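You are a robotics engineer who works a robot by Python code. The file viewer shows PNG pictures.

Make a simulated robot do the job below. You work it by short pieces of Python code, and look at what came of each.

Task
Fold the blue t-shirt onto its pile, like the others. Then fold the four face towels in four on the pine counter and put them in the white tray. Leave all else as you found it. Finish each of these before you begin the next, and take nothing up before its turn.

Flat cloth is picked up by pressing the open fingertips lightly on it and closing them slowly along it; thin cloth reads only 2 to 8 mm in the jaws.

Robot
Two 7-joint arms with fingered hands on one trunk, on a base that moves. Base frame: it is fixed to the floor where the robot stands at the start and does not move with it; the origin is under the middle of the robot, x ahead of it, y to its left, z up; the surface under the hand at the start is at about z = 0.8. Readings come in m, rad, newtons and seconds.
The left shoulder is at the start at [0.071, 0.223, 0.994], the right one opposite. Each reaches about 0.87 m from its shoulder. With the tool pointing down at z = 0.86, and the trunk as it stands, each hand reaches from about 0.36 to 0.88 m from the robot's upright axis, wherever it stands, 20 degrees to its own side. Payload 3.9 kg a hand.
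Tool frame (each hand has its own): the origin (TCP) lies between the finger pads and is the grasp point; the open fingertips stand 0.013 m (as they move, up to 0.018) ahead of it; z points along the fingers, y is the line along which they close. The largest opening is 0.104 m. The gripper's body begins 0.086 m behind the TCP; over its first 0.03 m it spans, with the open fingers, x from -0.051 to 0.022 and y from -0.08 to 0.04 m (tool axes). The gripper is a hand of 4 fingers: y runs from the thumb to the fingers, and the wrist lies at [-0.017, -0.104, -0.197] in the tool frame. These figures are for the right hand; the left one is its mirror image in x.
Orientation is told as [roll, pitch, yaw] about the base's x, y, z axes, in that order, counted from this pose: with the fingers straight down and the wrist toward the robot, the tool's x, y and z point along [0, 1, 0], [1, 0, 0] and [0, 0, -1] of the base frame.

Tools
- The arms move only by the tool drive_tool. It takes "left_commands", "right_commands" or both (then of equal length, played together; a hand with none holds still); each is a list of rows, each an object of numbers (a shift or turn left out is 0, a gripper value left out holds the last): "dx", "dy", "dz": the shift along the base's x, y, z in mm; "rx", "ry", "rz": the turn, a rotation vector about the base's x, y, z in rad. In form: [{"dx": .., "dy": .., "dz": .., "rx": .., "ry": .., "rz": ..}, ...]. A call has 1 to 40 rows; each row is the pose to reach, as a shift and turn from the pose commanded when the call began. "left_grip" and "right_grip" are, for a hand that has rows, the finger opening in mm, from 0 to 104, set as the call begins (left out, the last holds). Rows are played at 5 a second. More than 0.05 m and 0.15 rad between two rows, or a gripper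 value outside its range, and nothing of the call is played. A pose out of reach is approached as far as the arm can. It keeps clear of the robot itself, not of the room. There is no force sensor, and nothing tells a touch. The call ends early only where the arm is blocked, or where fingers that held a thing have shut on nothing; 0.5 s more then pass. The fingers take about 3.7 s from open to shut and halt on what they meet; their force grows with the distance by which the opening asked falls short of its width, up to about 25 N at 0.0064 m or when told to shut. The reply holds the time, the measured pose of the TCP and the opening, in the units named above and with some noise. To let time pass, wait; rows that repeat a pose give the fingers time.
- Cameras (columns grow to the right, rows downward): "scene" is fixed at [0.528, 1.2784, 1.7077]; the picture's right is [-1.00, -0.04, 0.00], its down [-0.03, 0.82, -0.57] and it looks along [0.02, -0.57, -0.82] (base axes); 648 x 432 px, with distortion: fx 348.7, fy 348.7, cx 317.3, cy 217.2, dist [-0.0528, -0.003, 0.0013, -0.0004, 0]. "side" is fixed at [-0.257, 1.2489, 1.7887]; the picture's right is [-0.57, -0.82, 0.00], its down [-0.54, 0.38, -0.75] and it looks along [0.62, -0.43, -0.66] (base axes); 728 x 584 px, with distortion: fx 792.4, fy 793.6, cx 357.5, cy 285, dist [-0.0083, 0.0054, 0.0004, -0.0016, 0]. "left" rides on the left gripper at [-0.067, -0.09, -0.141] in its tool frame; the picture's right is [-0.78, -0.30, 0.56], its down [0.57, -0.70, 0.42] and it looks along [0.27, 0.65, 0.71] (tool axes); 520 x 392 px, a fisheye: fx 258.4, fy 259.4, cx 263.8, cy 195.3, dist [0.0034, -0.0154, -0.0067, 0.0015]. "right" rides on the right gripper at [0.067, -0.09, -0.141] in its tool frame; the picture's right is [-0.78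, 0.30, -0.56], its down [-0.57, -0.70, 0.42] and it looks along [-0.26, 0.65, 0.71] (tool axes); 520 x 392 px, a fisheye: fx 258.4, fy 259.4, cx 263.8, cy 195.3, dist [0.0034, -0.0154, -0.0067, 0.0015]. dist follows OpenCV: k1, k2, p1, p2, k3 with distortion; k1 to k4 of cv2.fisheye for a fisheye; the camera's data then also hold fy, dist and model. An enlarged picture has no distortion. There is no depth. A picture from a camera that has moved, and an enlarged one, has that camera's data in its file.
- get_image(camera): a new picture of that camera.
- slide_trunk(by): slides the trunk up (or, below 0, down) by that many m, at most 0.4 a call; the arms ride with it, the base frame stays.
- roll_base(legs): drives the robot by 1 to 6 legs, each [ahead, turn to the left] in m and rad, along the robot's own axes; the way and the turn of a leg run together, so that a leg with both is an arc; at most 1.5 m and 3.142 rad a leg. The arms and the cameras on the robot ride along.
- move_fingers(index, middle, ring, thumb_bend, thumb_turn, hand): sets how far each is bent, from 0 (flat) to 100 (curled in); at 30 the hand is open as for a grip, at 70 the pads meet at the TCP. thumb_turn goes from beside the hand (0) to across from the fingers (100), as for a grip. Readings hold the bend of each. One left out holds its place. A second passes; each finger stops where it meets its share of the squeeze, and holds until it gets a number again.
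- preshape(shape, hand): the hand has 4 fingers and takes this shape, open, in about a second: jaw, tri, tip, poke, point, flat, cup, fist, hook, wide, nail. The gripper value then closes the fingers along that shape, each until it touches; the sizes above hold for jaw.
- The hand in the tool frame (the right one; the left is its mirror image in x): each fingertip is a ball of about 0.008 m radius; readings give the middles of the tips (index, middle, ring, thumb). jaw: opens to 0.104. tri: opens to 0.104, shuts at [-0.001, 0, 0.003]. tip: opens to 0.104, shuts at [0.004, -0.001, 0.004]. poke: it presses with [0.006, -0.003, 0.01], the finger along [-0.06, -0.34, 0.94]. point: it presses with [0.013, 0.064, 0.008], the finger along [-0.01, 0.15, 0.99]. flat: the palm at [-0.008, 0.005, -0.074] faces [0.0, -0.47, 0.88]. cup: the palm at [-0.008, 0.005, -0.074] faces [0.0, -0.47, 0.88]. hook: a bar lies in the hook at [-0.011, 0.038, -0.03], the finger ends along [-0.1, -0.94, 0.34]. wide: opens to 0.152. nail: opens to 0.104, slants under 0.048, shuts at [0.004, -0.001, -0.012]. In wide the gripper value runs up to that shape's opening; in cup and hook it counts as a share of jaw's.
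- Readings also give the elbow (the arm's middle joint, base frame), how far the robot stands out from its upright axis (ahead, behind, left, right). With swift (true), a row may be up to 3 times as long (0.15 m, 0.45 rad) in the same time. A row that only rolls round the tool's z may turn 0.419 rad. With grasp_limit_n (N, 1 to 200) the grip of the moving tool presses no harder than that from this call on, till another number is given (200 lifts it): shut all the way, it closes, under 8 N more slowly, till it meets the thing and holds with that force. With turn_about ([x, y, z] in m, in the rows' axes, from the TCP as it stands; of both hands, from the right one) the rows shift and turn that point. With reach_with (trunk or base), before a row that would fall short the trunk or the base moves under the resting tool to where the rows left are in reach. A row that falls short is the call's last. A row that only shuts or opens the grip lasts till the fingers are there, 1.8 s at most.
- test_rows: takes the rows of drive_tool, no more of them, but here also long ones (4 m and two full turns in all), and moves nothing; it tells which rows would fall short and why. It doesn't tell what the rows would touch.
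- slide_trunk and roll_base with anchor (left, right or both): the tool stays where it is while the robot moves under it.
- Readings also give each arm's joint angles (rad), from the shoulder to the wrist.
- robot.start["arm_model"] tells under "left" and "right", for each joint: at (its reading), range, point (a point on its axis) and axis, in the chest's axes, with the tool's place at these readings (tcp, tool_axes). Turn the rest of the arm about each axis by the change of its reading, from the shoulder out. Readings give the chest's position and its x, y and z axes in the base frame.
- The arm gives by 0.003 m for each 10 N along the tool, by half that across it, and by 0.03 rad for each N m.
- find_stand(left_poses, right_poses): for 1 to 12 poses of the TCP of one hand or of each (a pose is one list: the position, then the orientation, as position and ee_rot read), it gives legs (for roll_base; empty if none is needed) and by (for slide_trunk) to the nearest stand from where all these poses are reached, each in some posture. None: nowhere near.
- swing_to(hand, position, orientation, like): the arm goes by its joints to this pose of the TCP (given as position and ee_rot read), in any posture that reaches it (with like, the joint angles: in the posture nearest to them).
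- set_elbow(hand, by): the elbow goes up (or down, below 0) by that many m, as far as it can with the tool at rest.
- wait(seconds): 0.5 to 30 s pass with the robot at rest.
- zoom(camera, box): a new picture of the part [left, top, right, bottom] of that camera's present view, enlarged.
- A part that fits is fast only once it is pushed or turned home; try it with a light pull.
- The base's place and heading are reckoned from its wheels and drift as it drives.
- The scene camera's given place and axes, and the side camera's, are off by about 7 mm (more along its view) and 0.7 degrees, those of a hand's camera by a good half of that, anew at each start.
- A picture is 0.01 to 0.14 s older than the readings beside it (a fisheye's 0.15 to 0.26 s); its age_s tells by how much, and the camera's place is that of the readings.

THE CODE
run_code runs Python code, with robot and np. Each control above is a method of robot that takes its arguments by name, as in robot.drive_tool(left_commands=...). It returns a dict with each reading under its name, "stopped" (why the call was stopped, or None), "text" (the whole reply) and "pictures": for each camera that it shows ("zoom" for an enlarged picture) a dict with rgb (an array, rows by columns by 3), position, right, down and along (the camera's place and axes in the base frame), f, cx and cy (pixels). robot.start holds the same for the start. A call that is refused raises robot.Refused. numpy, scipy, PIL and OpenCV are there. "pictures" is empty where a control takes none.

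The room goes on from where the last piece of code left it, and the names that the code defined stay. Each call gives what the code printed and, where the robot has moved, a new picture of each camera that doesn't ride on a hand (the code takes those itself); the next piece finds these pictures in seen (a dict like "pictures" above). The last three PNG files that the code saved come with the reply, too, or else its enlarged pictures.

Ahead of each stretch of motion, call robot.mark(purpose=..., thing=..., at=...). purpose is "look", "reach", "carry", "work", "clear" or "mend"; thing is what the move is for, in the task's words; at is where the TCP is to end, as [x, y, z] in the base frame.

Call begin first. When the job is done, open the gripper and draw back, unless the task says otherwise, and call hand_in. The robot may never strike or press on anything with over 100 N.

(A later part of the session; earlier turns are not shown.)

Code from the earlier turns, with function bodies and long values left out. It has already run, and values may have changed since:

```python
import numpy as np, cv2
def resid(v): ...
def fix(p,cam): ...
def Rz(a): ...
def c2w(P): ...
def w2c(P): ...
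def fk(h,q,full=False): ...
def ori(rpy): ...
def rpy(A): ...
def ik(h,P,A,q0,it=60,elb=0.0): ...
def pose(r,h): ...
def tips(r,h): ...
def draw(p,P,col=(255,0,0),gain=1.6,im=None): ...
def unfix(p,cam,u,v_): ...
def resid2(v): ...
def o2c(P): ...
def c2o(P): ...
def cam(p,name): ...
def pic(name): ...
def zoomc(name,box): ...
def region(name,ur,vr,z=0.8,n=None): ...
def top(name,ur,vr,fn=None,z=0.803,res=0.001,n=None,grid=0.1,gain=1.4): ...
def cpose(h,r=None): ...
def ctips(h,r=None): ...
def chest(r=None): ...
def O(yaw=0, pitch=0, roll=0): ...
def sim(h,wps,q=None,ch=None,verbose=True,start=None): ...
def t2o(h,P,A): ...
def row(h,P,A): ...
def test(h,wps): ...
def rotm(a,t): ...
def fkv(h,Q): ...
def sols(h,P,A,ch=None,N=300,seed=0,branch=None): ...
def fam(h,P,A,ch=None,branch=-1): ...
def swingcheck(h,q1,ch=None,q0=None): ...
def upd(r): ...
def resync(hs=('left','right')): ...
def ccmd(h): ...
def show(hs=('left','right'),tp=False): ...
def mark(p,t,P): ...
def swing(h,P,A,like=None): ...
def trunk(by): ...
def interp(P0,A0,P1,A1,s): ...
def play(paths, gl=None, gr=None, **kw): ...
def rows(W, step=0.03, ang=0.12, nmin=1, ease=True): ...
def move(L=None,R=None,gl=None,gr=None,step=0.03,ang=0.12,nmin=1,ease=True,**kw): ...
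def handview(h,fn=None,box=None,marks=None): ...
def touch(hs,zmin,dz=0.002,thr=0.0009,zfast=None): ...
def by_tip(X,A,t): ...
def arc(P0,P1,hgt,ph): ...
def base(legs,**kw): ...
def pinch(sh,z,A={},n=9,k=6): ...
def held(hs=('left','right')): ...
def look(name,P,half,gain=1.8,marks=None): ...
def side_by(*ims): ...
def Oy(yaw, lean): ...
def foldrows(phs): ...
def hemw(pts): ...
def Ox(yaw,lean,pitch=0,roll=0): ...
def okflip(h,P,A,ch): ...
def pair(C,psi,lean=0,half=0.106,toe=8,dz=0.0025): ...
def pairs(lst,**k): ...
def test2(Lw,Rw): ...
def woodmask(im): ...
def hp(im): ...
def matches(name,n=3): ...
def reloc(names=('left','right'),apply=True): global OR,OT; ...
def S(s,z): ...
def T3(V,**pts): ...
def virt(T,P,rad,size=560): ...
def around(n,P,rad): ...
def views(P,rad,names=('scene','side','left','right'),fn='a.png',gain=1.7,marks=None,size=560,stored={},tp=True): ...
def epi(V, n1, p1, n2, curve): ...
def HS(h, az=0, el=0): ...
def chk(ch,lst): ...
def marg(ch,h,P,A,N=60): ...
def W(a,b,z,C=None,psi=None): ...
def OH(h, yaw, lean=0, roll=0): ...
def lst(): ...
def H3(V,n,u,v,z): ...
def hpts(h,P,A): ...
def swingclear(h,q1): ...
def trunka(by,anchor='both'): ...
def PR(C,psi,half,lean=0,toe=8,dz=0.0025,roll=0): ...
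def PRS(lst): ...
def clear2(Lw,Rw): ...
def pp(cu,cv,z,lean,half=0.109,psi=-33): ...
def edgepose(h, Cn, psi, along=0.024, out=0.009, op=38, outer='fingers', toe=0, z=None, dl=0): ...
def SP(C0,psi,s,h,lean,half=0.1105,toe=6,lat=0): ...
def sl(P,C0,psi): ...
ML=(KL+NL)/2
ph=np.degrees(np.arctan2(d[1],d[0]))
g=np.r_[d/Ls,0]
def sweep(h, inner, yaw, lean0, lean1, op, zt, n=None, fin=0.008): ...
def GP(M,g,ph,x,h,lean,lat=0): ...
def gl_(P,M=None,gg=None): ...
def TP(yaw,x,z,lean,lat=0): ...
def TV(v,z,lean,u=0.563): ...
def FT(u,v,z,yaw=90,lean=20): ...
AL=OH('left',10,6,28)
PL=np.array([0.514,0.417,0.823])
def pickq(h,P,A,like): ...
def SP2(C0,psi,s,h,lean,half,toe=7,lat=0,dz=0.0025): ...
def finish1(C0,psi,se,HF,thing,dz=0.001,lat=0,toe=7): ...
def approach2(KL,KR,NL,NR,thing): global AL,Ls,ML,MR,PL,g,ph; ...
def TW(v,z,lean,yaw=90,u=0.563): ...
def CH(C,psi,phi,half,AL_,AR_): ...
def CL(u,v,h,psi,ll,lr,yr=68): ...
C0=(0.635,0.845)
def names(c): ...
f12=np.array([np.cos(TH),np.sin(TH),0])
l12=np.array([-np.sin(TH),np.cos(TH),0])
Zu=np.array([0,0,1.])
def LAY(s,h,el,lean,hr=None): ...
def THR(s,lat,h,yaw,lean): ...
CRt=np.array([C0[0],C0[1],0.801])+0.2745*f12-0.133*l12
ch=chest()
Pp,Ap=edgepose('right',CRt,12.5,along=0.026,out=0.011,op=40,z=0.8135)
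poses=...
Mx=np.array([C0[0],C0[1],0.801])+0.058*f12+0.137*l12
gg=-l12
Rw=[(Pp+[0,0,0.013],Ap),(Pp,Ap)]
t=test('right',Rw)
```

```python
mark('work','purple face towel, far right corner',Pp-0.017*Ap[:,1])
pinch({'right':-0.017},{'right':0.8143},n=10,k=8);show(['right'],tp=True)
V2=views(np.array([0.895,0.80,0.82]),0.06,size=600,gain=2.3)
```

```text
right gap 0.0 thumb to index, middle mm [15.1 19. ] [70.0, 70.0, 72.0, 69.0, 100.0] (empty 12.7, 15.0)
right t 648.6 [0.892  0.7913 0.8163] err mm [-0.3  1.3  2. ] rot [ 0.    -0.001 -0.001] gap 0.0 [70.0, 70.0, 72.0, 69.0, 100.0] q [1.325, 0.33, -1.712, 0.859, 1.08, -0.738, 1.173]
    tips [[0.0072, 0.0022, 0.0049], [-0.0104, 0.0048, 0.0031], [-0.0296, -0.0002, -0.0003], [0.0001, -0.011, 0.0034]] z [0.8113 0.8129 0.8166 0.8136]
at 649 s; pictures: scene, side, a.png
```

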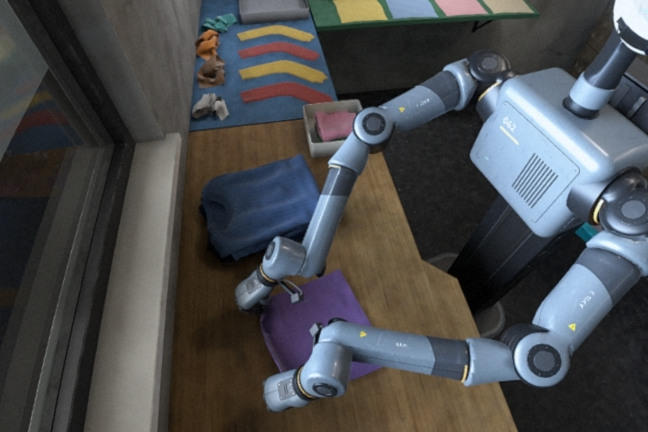

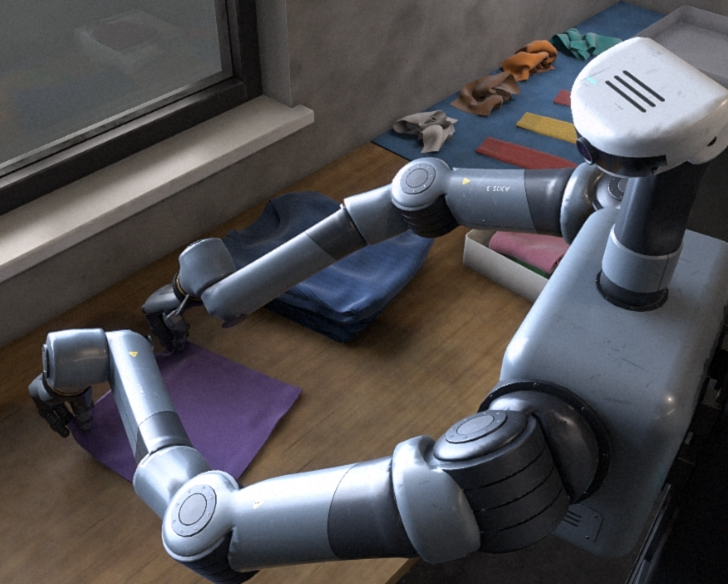

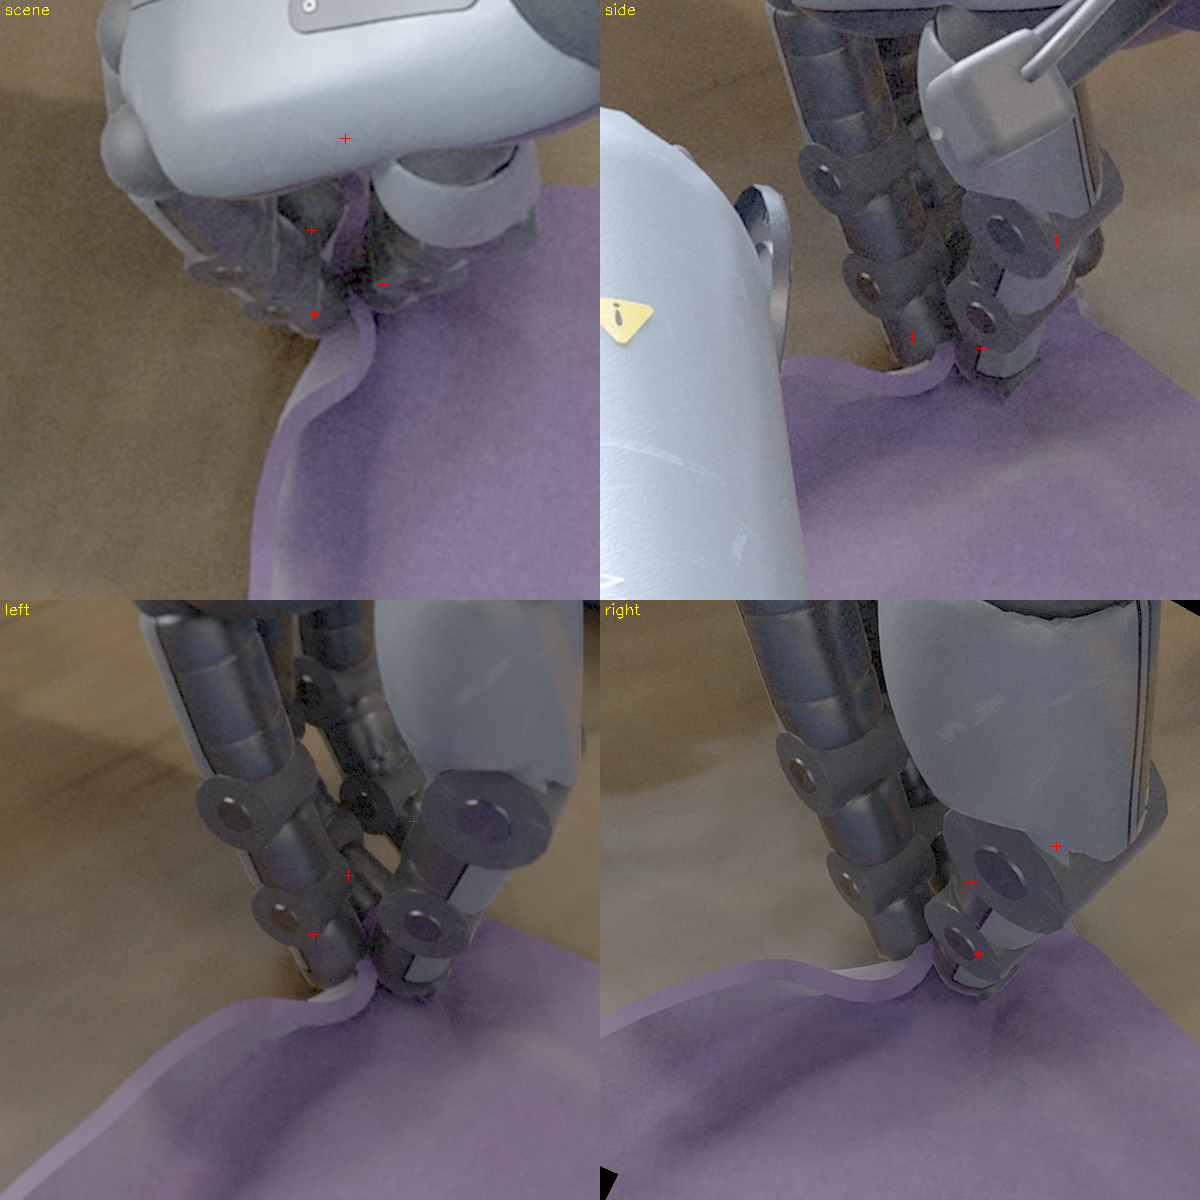

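```python
O0=np.array([C0[0],C0[1],0.801])
def FP(sL,hL,sR,hR,lean,lL=0.108,lR=-0.111,toe=7):
    return (O0+sL*f12+lL*l12+hL*Zu,OH('left',12-toe,lean,0)),(O0+sR*f12+lR*l12+hR*Zu,OH('right',12+toe,lean,0))
o=[FP(0.224,0.045,0.233,0.04,5,lR=-0.108,toe=5),FP(0.203,0.073,0.211,0.078,3,lR=-0.109),FP(0.16,0.097,0.158,0.108,0),FP(0.118,0.099,0.11,0.111,-6),FP(0.078,0.081,0.067,0.09,-15),FP(0.054,0.058,0.041,0.064,-20)]
Lw=[a for a,b in o];Rw=[b for a,b in o];clear2(Lw,Rw)
if test2(Lw,Rw):
    mark('work','purple face towel',Lw[-1][0]);move(Lw,Rw,step=0.018,ang=0.1);show();held()
    V=views(O0+0.05*f12+0.02*Zu,0.18,size=700,gain=2.0)
```

```text
hand clearance [np.float64(0.097), np.float64(0.105), np.float64(0.109), np.float64(0.112), np.float64(0.117), np.float64(0.119)]
every row is in reach
left t 652.6 [0.665  0.9615 0.8589] err mm [-0.3 -0.4 -0.1] rot [-0.     0.002  0.005] gap 0.0 [70.0, 70.0, 72.0, 70.0, 100.0] q [0.166, 0.934, -0.752, 2.032, -0.112, -0.815, 1.15]
right t 652.6 [0.6976 0.7447 0.8647] err mm [-0.6 -0.2 -0.3] rot [ 0.001 -0.002  0.002] gap 0.0 [70.0, 70.0, 72.0, 70.0, 100.0] q [1.18, 0.902, -1.831, 2.035, -0.066, -1.173, 1.998]
left gap 0.0 thumb to index, middle mm [17.4 17.4] [70.0, 70.0, 72.0, 70.0, 100.0] (empty 12.7, 15.0)
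right gap 0.0 thumb to index, middle mm [16.2 18.9] [70.0, 70.0, 72.0, 70.0, 100.0] (empty 12.7, 15.0)
at 653 s; pictures: scene, side, a.png
```

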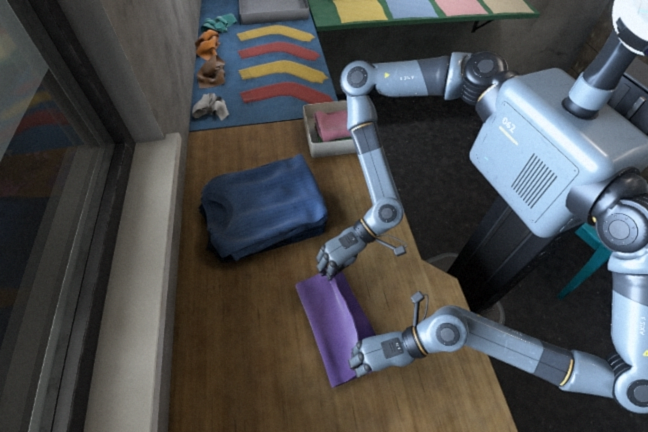

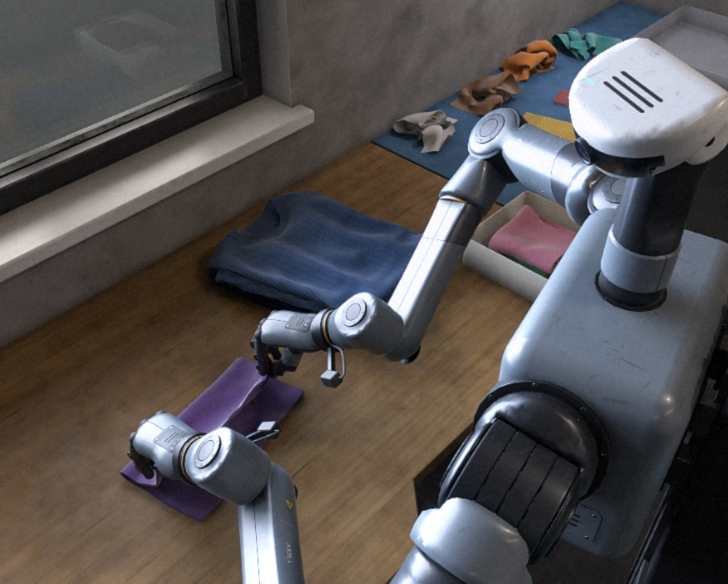

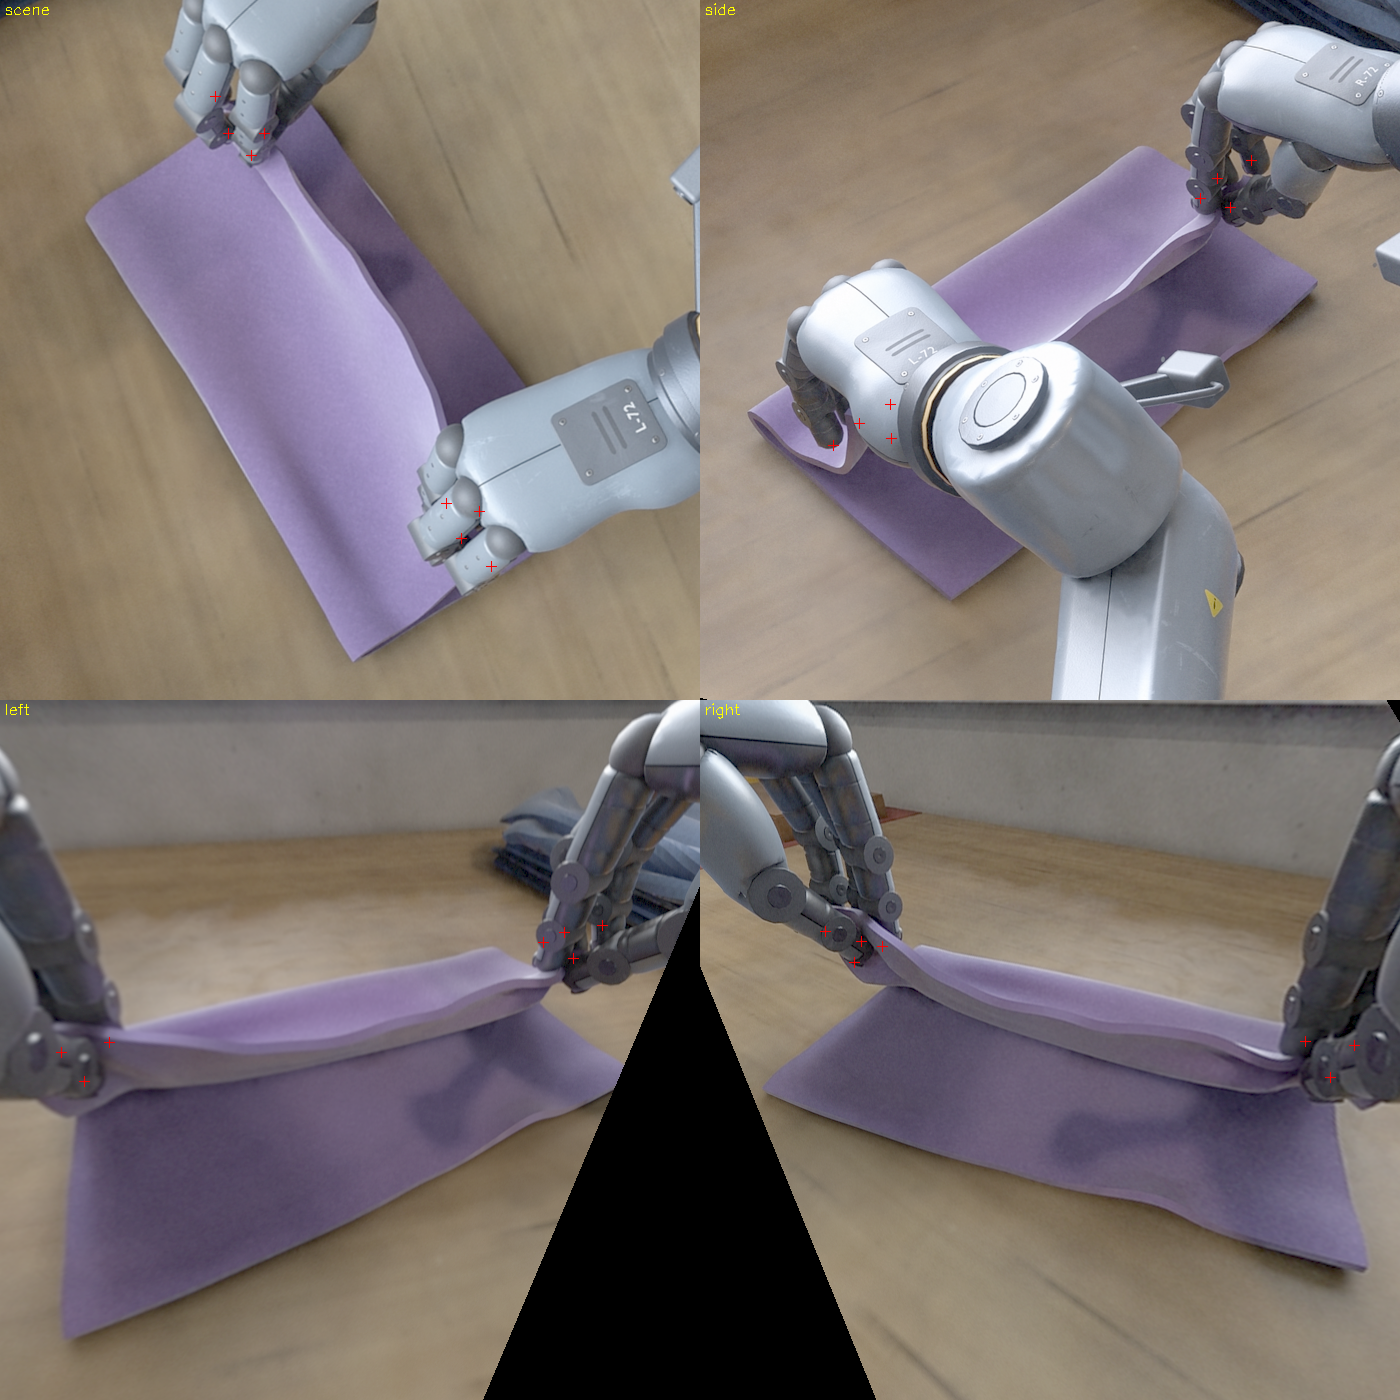

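```python
for nm,k in [('fold R',dict(scene=(87,217),side=(1143,147))),('fold L',dict(scene=(353,661),side=(749,413))),('near R',dict(scene=(310,105),side=(1315,283))),('near L',dict(side=(952,598),left=(66,1338),right=(765,1088)))]:
    print(nm,sl(T3(V,**k),C0,12))
print(sl(H3(V,'side',952,598,0.803),C0,12),sl(H3(V,'left',66,1338,0.803),C0,12),sl(H3(V,'right',1365,1268,0.806),C0,12))
for h in('left','right'):print(h,sl(cpose(h)[0],C0,12))
V2=views(cpose('right')[0],0.05,size=600,gain=2.0,names=('scene','side','left'))
```

```text
[0.7887 0.7308 0.8089] res mm [2.3 2.3]
fold R [ 0.1266 -0.1436  0.0079]
[0.7365 1.0037 0.8117] res mm [0.6 0.6]
fold L [0.1323 0.1341 0.0107]
[0.6547 0.7102 0.8111] res mm [2.6 2.6]
near R [-0.0087 -0.136   0.0101]
[0.5888 0.9707 0.8053] res mm [0. 4. 4.]
near L [-0.0191  0.1325  0.0043]
[-0.0179  0.1316  0.002 ] [-0.0224  0.1339  0.002 ] [-0.0031 -0.1407  0.005 ]
left [0.0536 0.1077 0.0579]
right [ 0.0404 -0.1111  0.0637]
at 653 s; pictures: a.png
```

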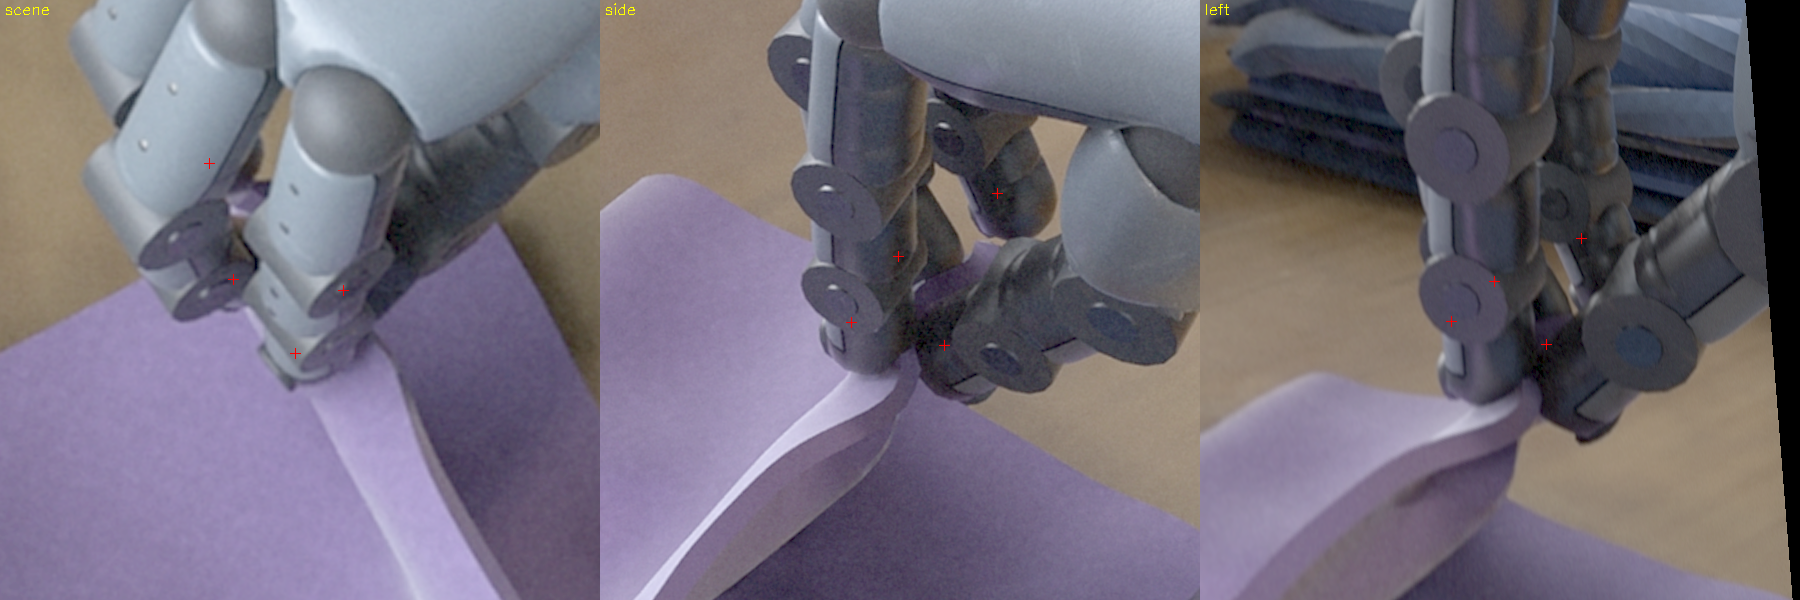

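```python
seL,seR=0.015,0.012
o1=[FP(seL+0.017,0.040,seR+0.014,0.042,-23,lL=0.107,lR=-0.112),FP(seL,0.026,seR,0.0255,-25,lL=0.107,lR=-0.1125)]
o2=[FP(seL+a,b-0.001,seR+a,b,c,lL=0.107,lR=-0.1125) for a,b,c in [(0,0.027,-25),(-0.003,0.029,-25),(-0.011,0.029,-25),(-0.025,0.029,-25),(-0.041,0.03,-24),(-0.055,0.032,-22),(-0.063,0.042,-19),(-0.063,0.062,-15)]]
if test2([a for a,b in o1+o2],[b for a,b in o1+o2]):
    move([a for a,b in o1],[b for a,b in o1],step=0.012)
    mark('clear','purple face towel',o2[-1][1][0]);play({'left':[a for a,b in o2],'right':[b for a,b in o2]},gl=30,gr=30);show()
    V=views(O0+0.055*f12+0.01*Zu,0.18,size=700,gain=2.0)
```

```text
every row is in reach
left t 656.3 [0.5655 0.94   0.8618] err mm [-0.3  0.3 -0.2] rot [ 0.    -0.     0.006] gap 0.0306 [59.0, 58.0, 58.0, 58.0, 100.0] q [-0.091, 1.058, -0.712, 2.325, -0.173, -0.925, 1.173]
right t 656.3 [0.6081 0.7243 0.862 ] err mm [-0.4 -0.1 -1. ] rot [-0.002  0.001  0.002] gap 0.0312 [59.0, 59.0, 59.0, 58.0, 100.0] q [1.096, 0.944, -1.852, 2.274, -0.08, -1.356, 1.97]
at 656 s; pictures: scene, side, a.png
```

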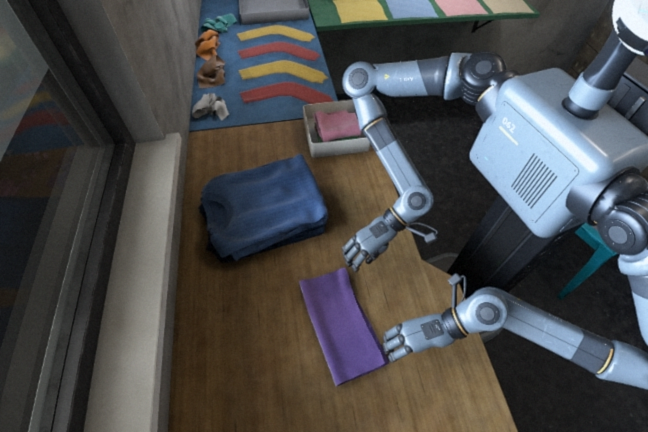

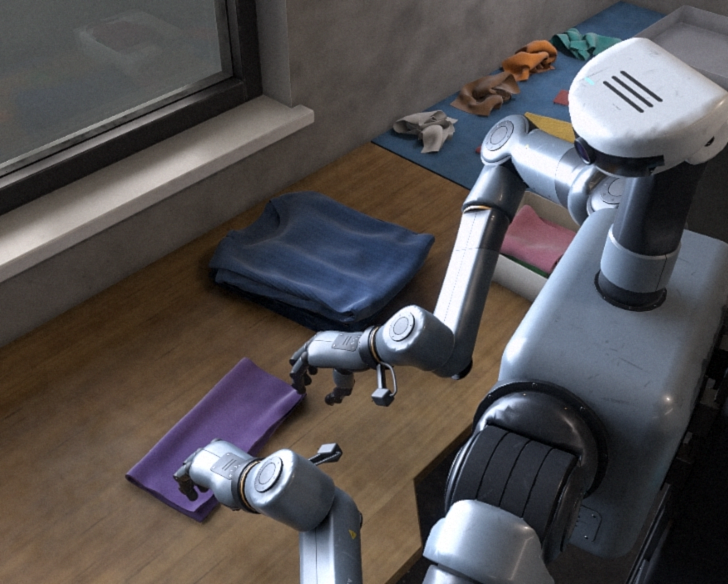

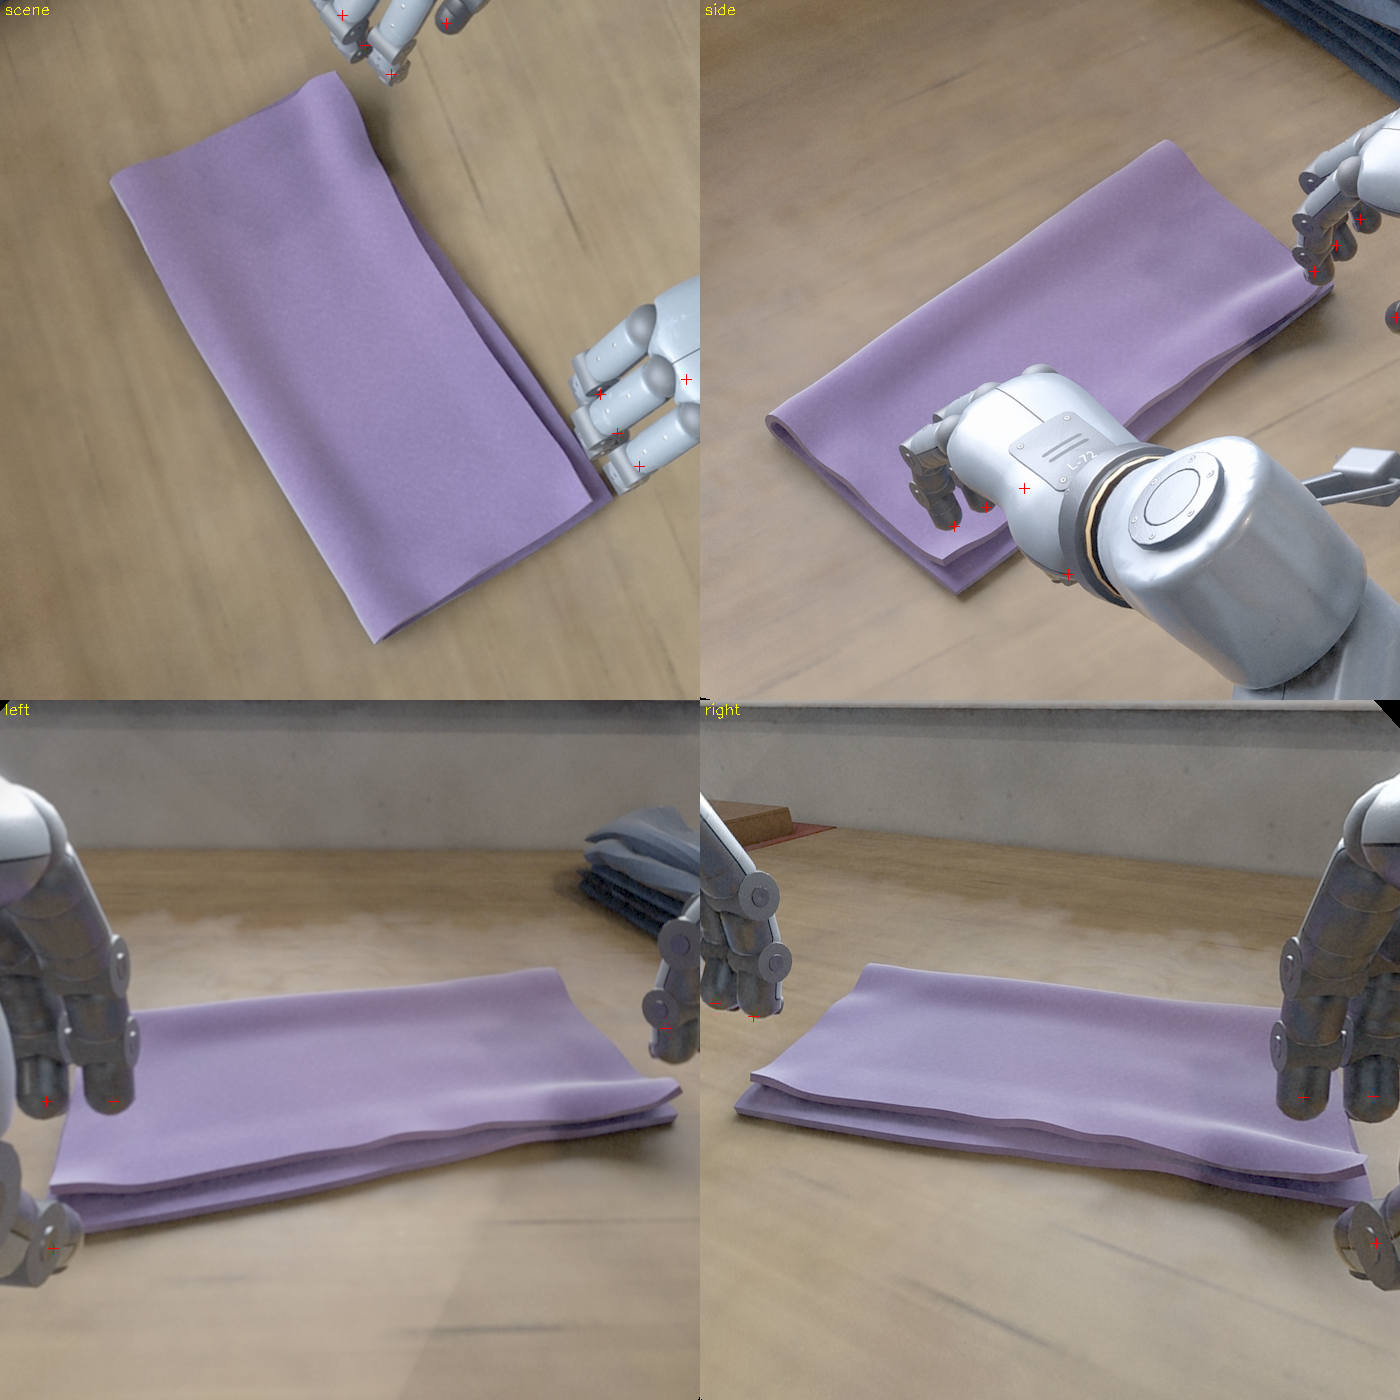

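```python
KR=T3(V,scene=(110,181),side=(1168,141));KL=T3(V,scene=(375,644),side=(767,418))
NLt=T3(V,scene=(592,501),side=(944,560));NL=H3(V,'side',959,594,0.803);NR=T3(V,scene=(336,72),left=(679,1080),right=(1366,1155));NRb=H3(V,'side',1334,287,0.808)
for x in (KL,KR,NLt,NL,NR,NRb):print(sl(x,C0,12))
for n,p in [('scene',(420,613)),('scene',(480,577)),('scene',(560,531)),('side',(800,462)),('side',(880,532))]:print(n,sl(H3(V,n,*p,0.803),C0,12))
```

```text
[0.7779 0.7261 0.8147] res mm [1.3 1.3]
[0.7266 1.0018 0.8107] res mm [1.2 1.2]
[0.6014 0.9713 0.8169] res mm [1. 1.]
[0.6464 0.7132 0.8279] res mm [0.5 4.2 4. ]
[0.1222 0.1343 0.0097]
[ 0.1151 -0.146   0.0137]
[-0.0066  0.1305  0.0159]
[-0.0191  0.1315  0.002 ]
[-0.0163 -0.1313  0.0269]
[-0.0159 -0.1393  0.007 ]
scene [0.0949 0.133  0.002 ]
scene [0.0598 0.1332 0.002 ]
scene [0.0128 0.1343 0.002 ]
side [0.094  0.1357 0.002 ]
side [0.0343 0.135  0.002 ]
at 656 s; pictures: none, as the robot has not moved
```

```python
SLp=lambda s,l:O0+s*f12+l*l12
approach2(SLp(0.122,0.1345),SLp(0.115,-0.143),SLp(-0.016,0.133),SLp(-0.016,-0.137),'purple face towel')
V2=views(ML+g*0.02+[0,0,0.012],0.08,size=640,gain=2.0,names=('scene','side','left'),marks=[ML+[0,0,0.004]])
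```

```text
[0.659  0.9868 0.801 ] [0.7125 0.7184 0.801 ] 0.273772373514933 -78.73250886743442 [array([-0.0016,  0.069 ,  0.    ]), array([0.2759, 0.0655, 0.    ]), array([ 0.0016, -0.069 ,  0.    ]), array([ 0.2716, -0.0655,  0.    ])]
every row is in reach
left t 659.2 [0.663  0.9654 0.8426] err mm [-0.3  0.1  0.1] rot [-0.002  0.003  0.006] gap 0.0469 [52.0, 52.0, 52.0, 52.0, 100.0] q [0.902, 1.059, -1.075, 1.508, 2.08, -1.025, -1.265]
    tips [[-0.0094, 0.0308, 0.0041], [0.0117, 0.0319, 0.004], [0.0316, 0.0322, 0.0007], [-0.0004, -0.032, 0.0034]] z [0.8418 0.842  0.8452 0.8358]
right t 659.2 [0.6449 0.5508 0.9799] err mm [-0.1  0.8 -0.1] rot [ 0.    -0.003  0.004] gap 0.0414 [54.0, 54.0, 54.0, 54.0, 100.0] q [2.044, 1.836, -2.374, 2.485, 1.283, -0.485, 0.328]
    tips [[0.0082, 0.0279, 0.0045], [-0.0106, 0.0289, 0.0017], [-0.0318, 0.0292, 0.0001], [0.0004, -0.0288, 0.0027]] z [0.9754 0.9783 0.9799 0.9771]
at 659 s; pictures: scene, side, a.png
```

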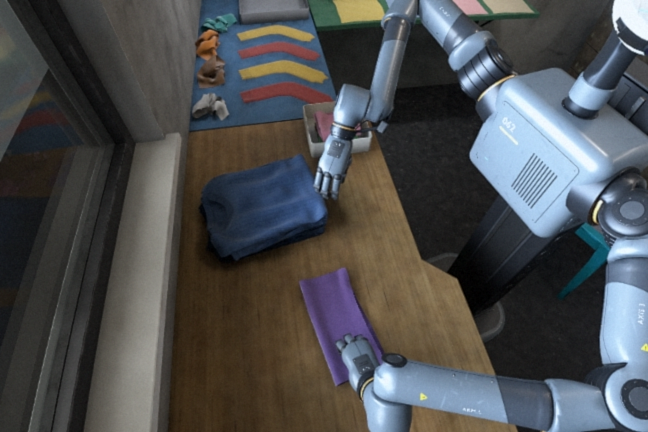

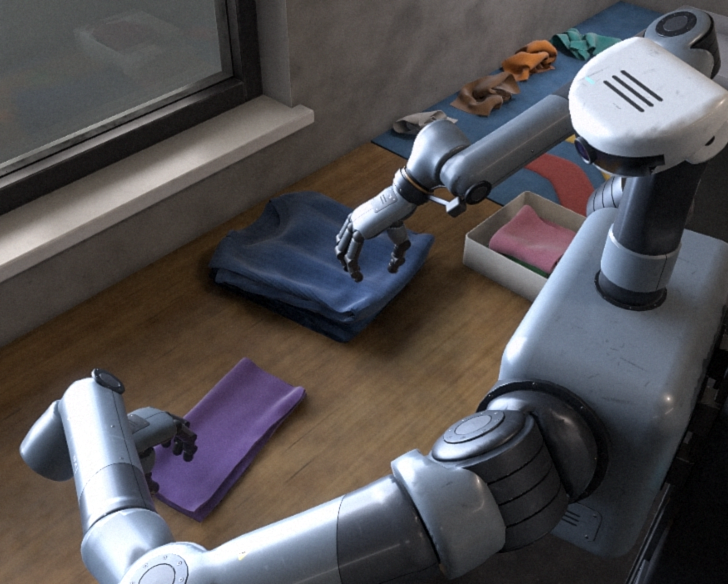

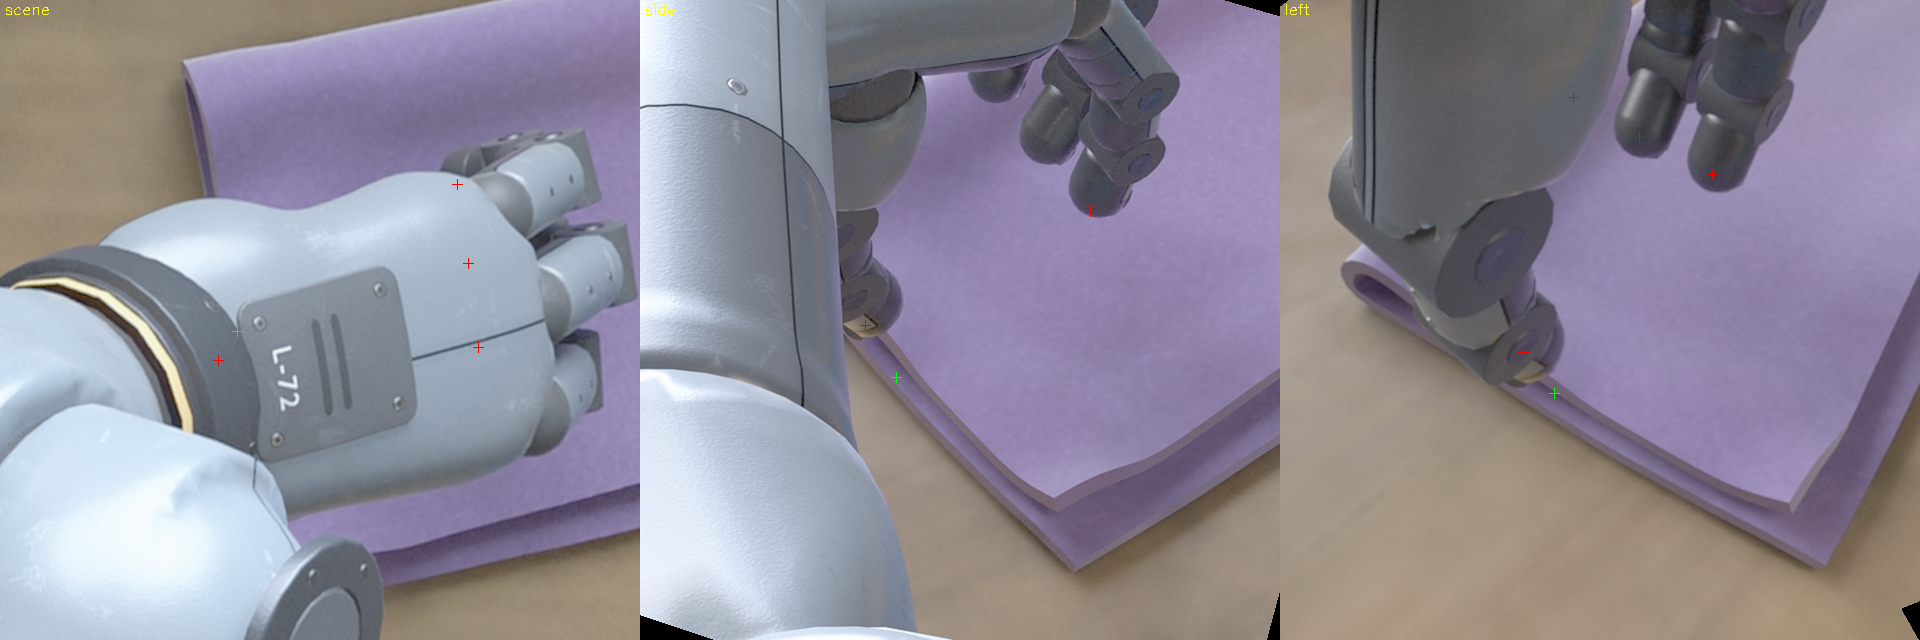

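```python
PL2=PL-g*0.004
move(L=[(PL2-[0,0,0.0025],AL)],step=0.012);show(['left'],tp=True)
V2=views(ML+g*0.02+[0,0,0.012],0.06,size=640,gain=2.0,names=('side','left','right'),marks=[ML+[0,0,0.004]])
```

```text
left t 660.5 [0.6622 0.9688 0.8115] err mm [-0.3 -0.4  1.5] rot [-0.001  0.002 -0.   ] gap 0.0471 [52.0, 52.0, 52.0, 52.0, 100.0] q [0.867, 1.002, -1.077, 1.431, 2.061, -1.023, -1.326]
    tips [[-0.0094, 0.0308, 0.0041], [0.0117, 0.0319, 0.004], [0.0316, 0.0322, 0.0007], [-0.0004, -0.032, 0.0034]] z [0.8107 0.8108 0.8141 0.8048]
at 660 s; pictures: scene, side, a.png
```

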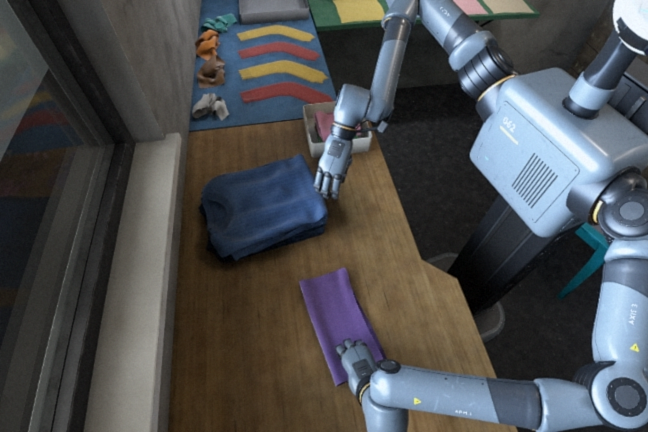

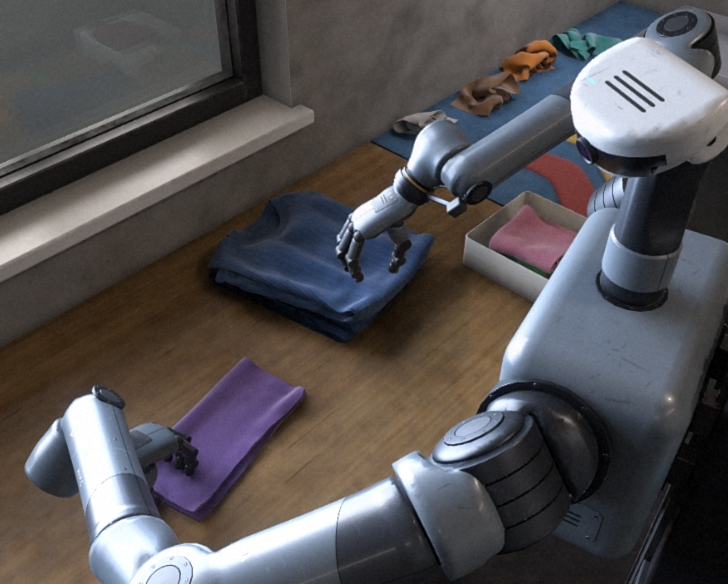

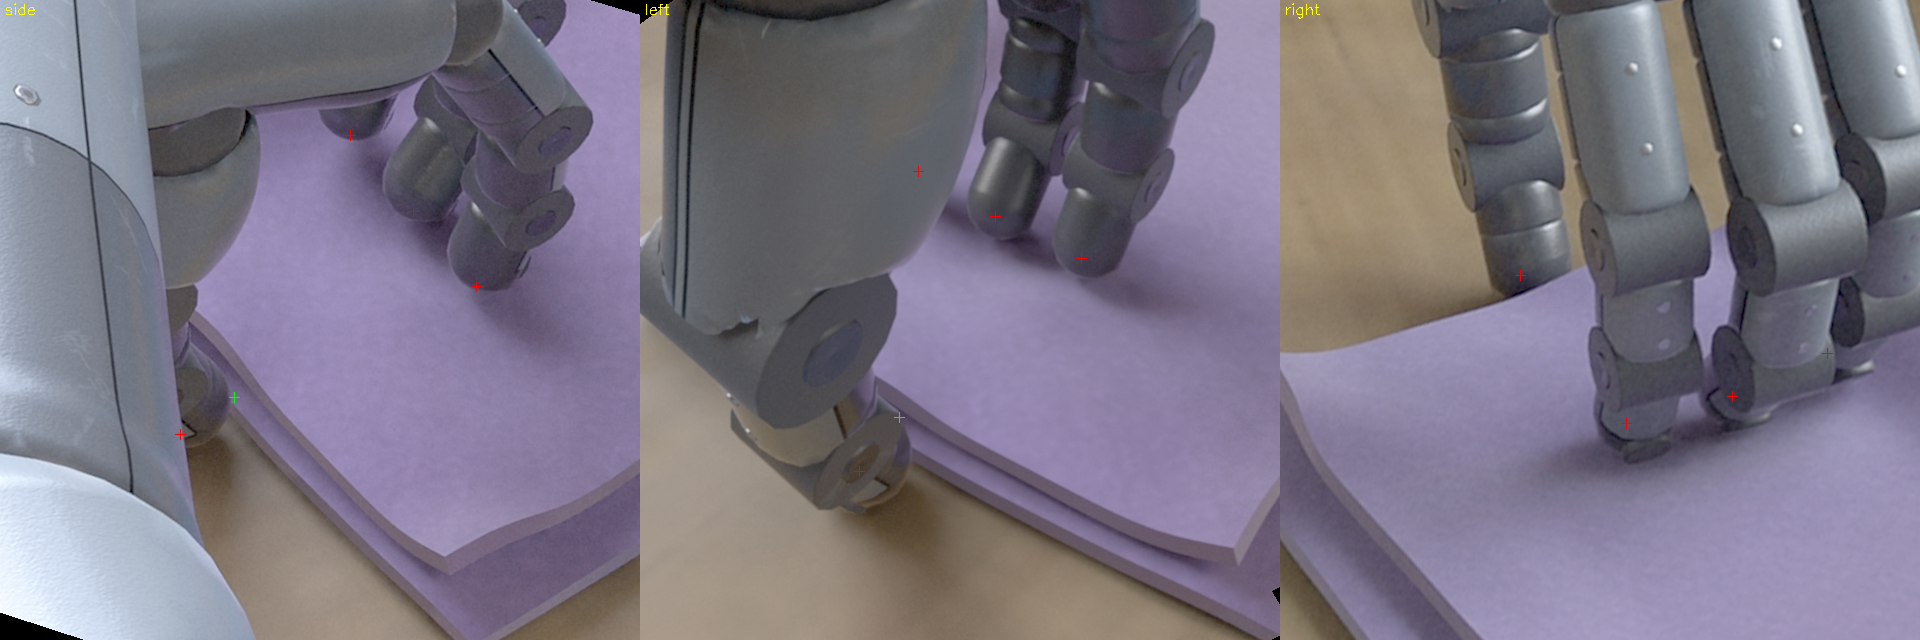

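```python
sw=sweep('left','fingers',ph,-6,-11,48,0.8085)
mark('work','purple face towel',sw[-1][0]);play({'left':sw},gl=0);held(['left']);show(['left'],tp=True);print(gl_(cpose('left')[0]))
V2=views(ML+g*0.04+[0,0,0.015],0.085,size=640,gain=2.0,names=('side','left','right'))
```

```text
left gap 0.0 thumb to index, middle mm [21.9 22.8] [70.0, 70.0, 72.0, 67.0, 100.0] (empty 12.7, 15.0)
left t 663.2 [0.6665 0.947  0.8132] err mm [-0.2  0.8  2.3] rot [ 0.005 -0.001 -0.001] gap 0.0 [70.0, 70.0, 72.0, 67.0, 100.0] q [0.838, 0.969, -1.033, 1.414, 2.108, -1.018, -1.365]
    tips [[-0.0075, 0.005, 0.0041], [0.0114, 0.0052, 0.005], [0.029, 0.0009, 0.0012], [0.0011, -0.0151, 0.0031]] z [0.8101 0.8093 0.8122 0.8073]
[ 0.0405 -0.0005  0.0122]
at 663 s; pictures: scene, side, a.png
```

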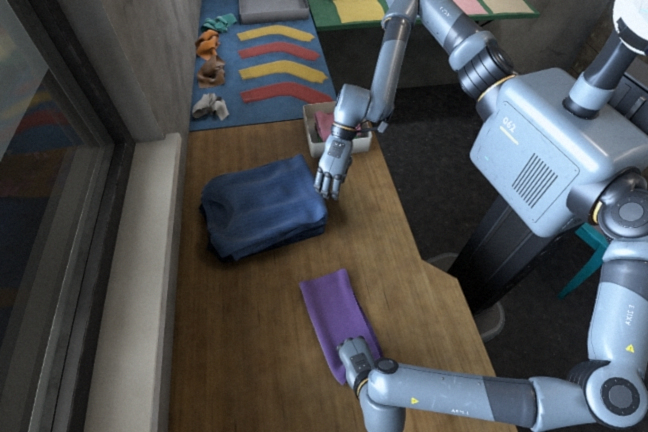

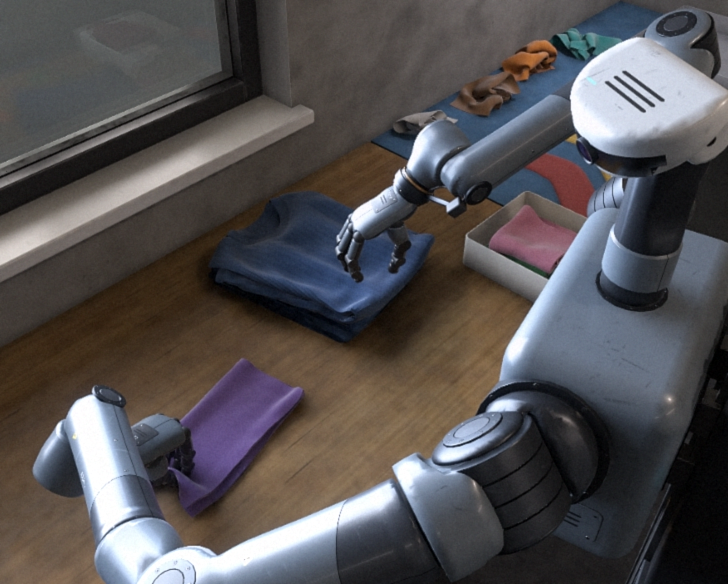

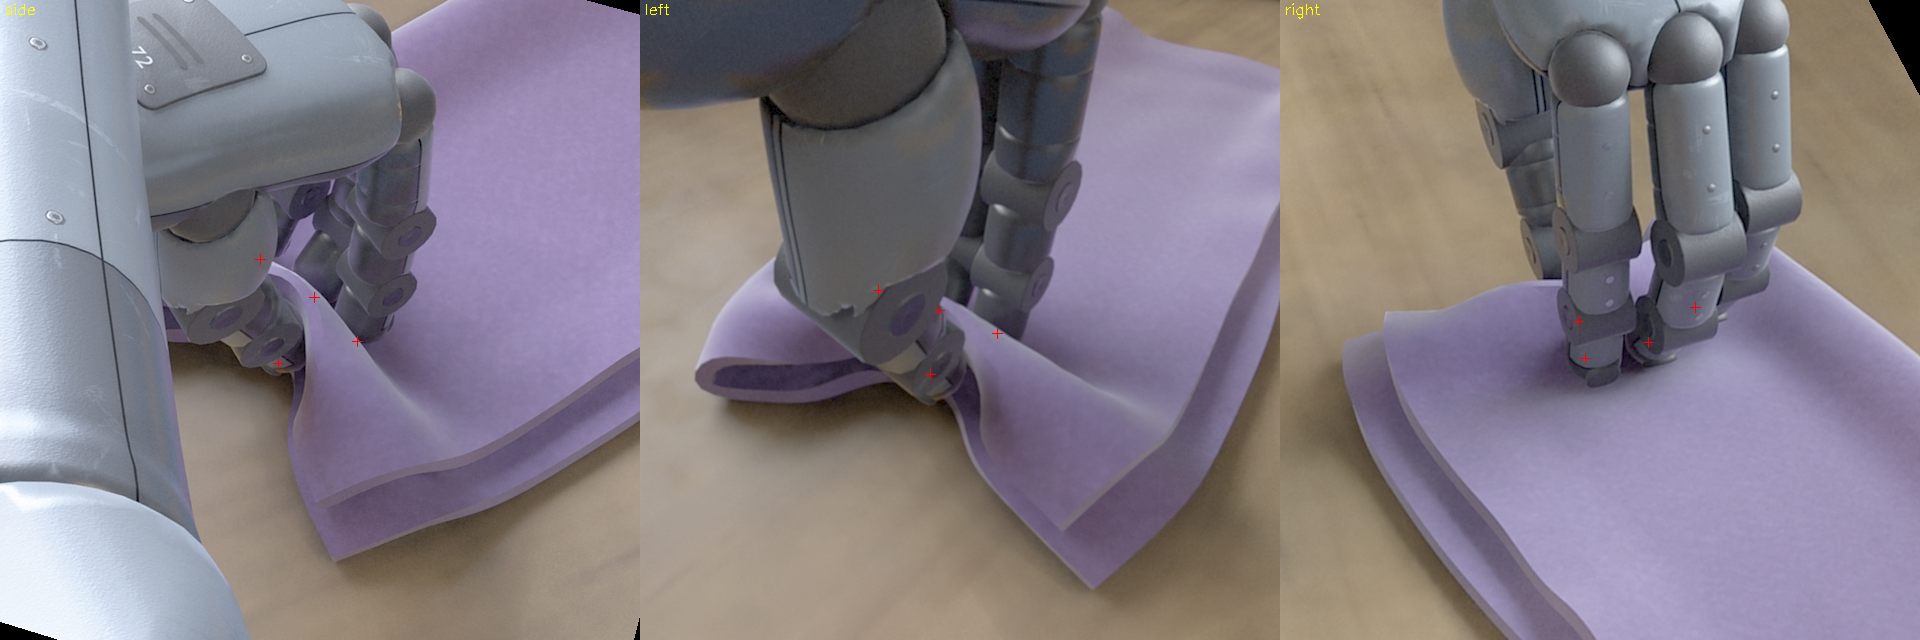

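```python
Lw=[GP(ML,g,ph,x,h,ln,0.002) for x,h,ln in [(0.055,0.045,-8),(0.095,0.085,0),(0.14,0.095,10),(0.185,0.074,20),(0.208,0.052,24)]]
t=test('left',Lw)
if 'every row' in t['text']:
    mark('work','purple face towel',Lw[-1][0]);move(L=Lw,step=0.018,ang=0.1);held(['left']);show(['left'])
    V=views(ML+g*0.2+[0,0,0.025],0.12,size=700,gain=2.0)
```

```text
left every row is in reach
left fingertips at the last pose, as now bent (base frame): [[0.562, 0.919, 0.847], [0.578, 0.926, 0.846], [0.594, 0.935, 0.852], [0.562, 0.938, 0.856]]
left gap 0.0 thumb to index, middle mm [20.5 21.9] [70.0, 71.0, 72.0, 67.0, 100.0] (empty 12.7, 15.0)
left t 666.5 [0.7019 0.7843 0.8535] err mm [0.3 1.  0.5] rot [ 0.    -0.001  0.002] gap 0.0 [70.0, 71.0, 72.0, 67.0, 100.0] q [1.312, 0.56, -1.44, 1.471, 1.529, -1.122, -0.45]
at 667 s; pictures: scene, side, a.png
```

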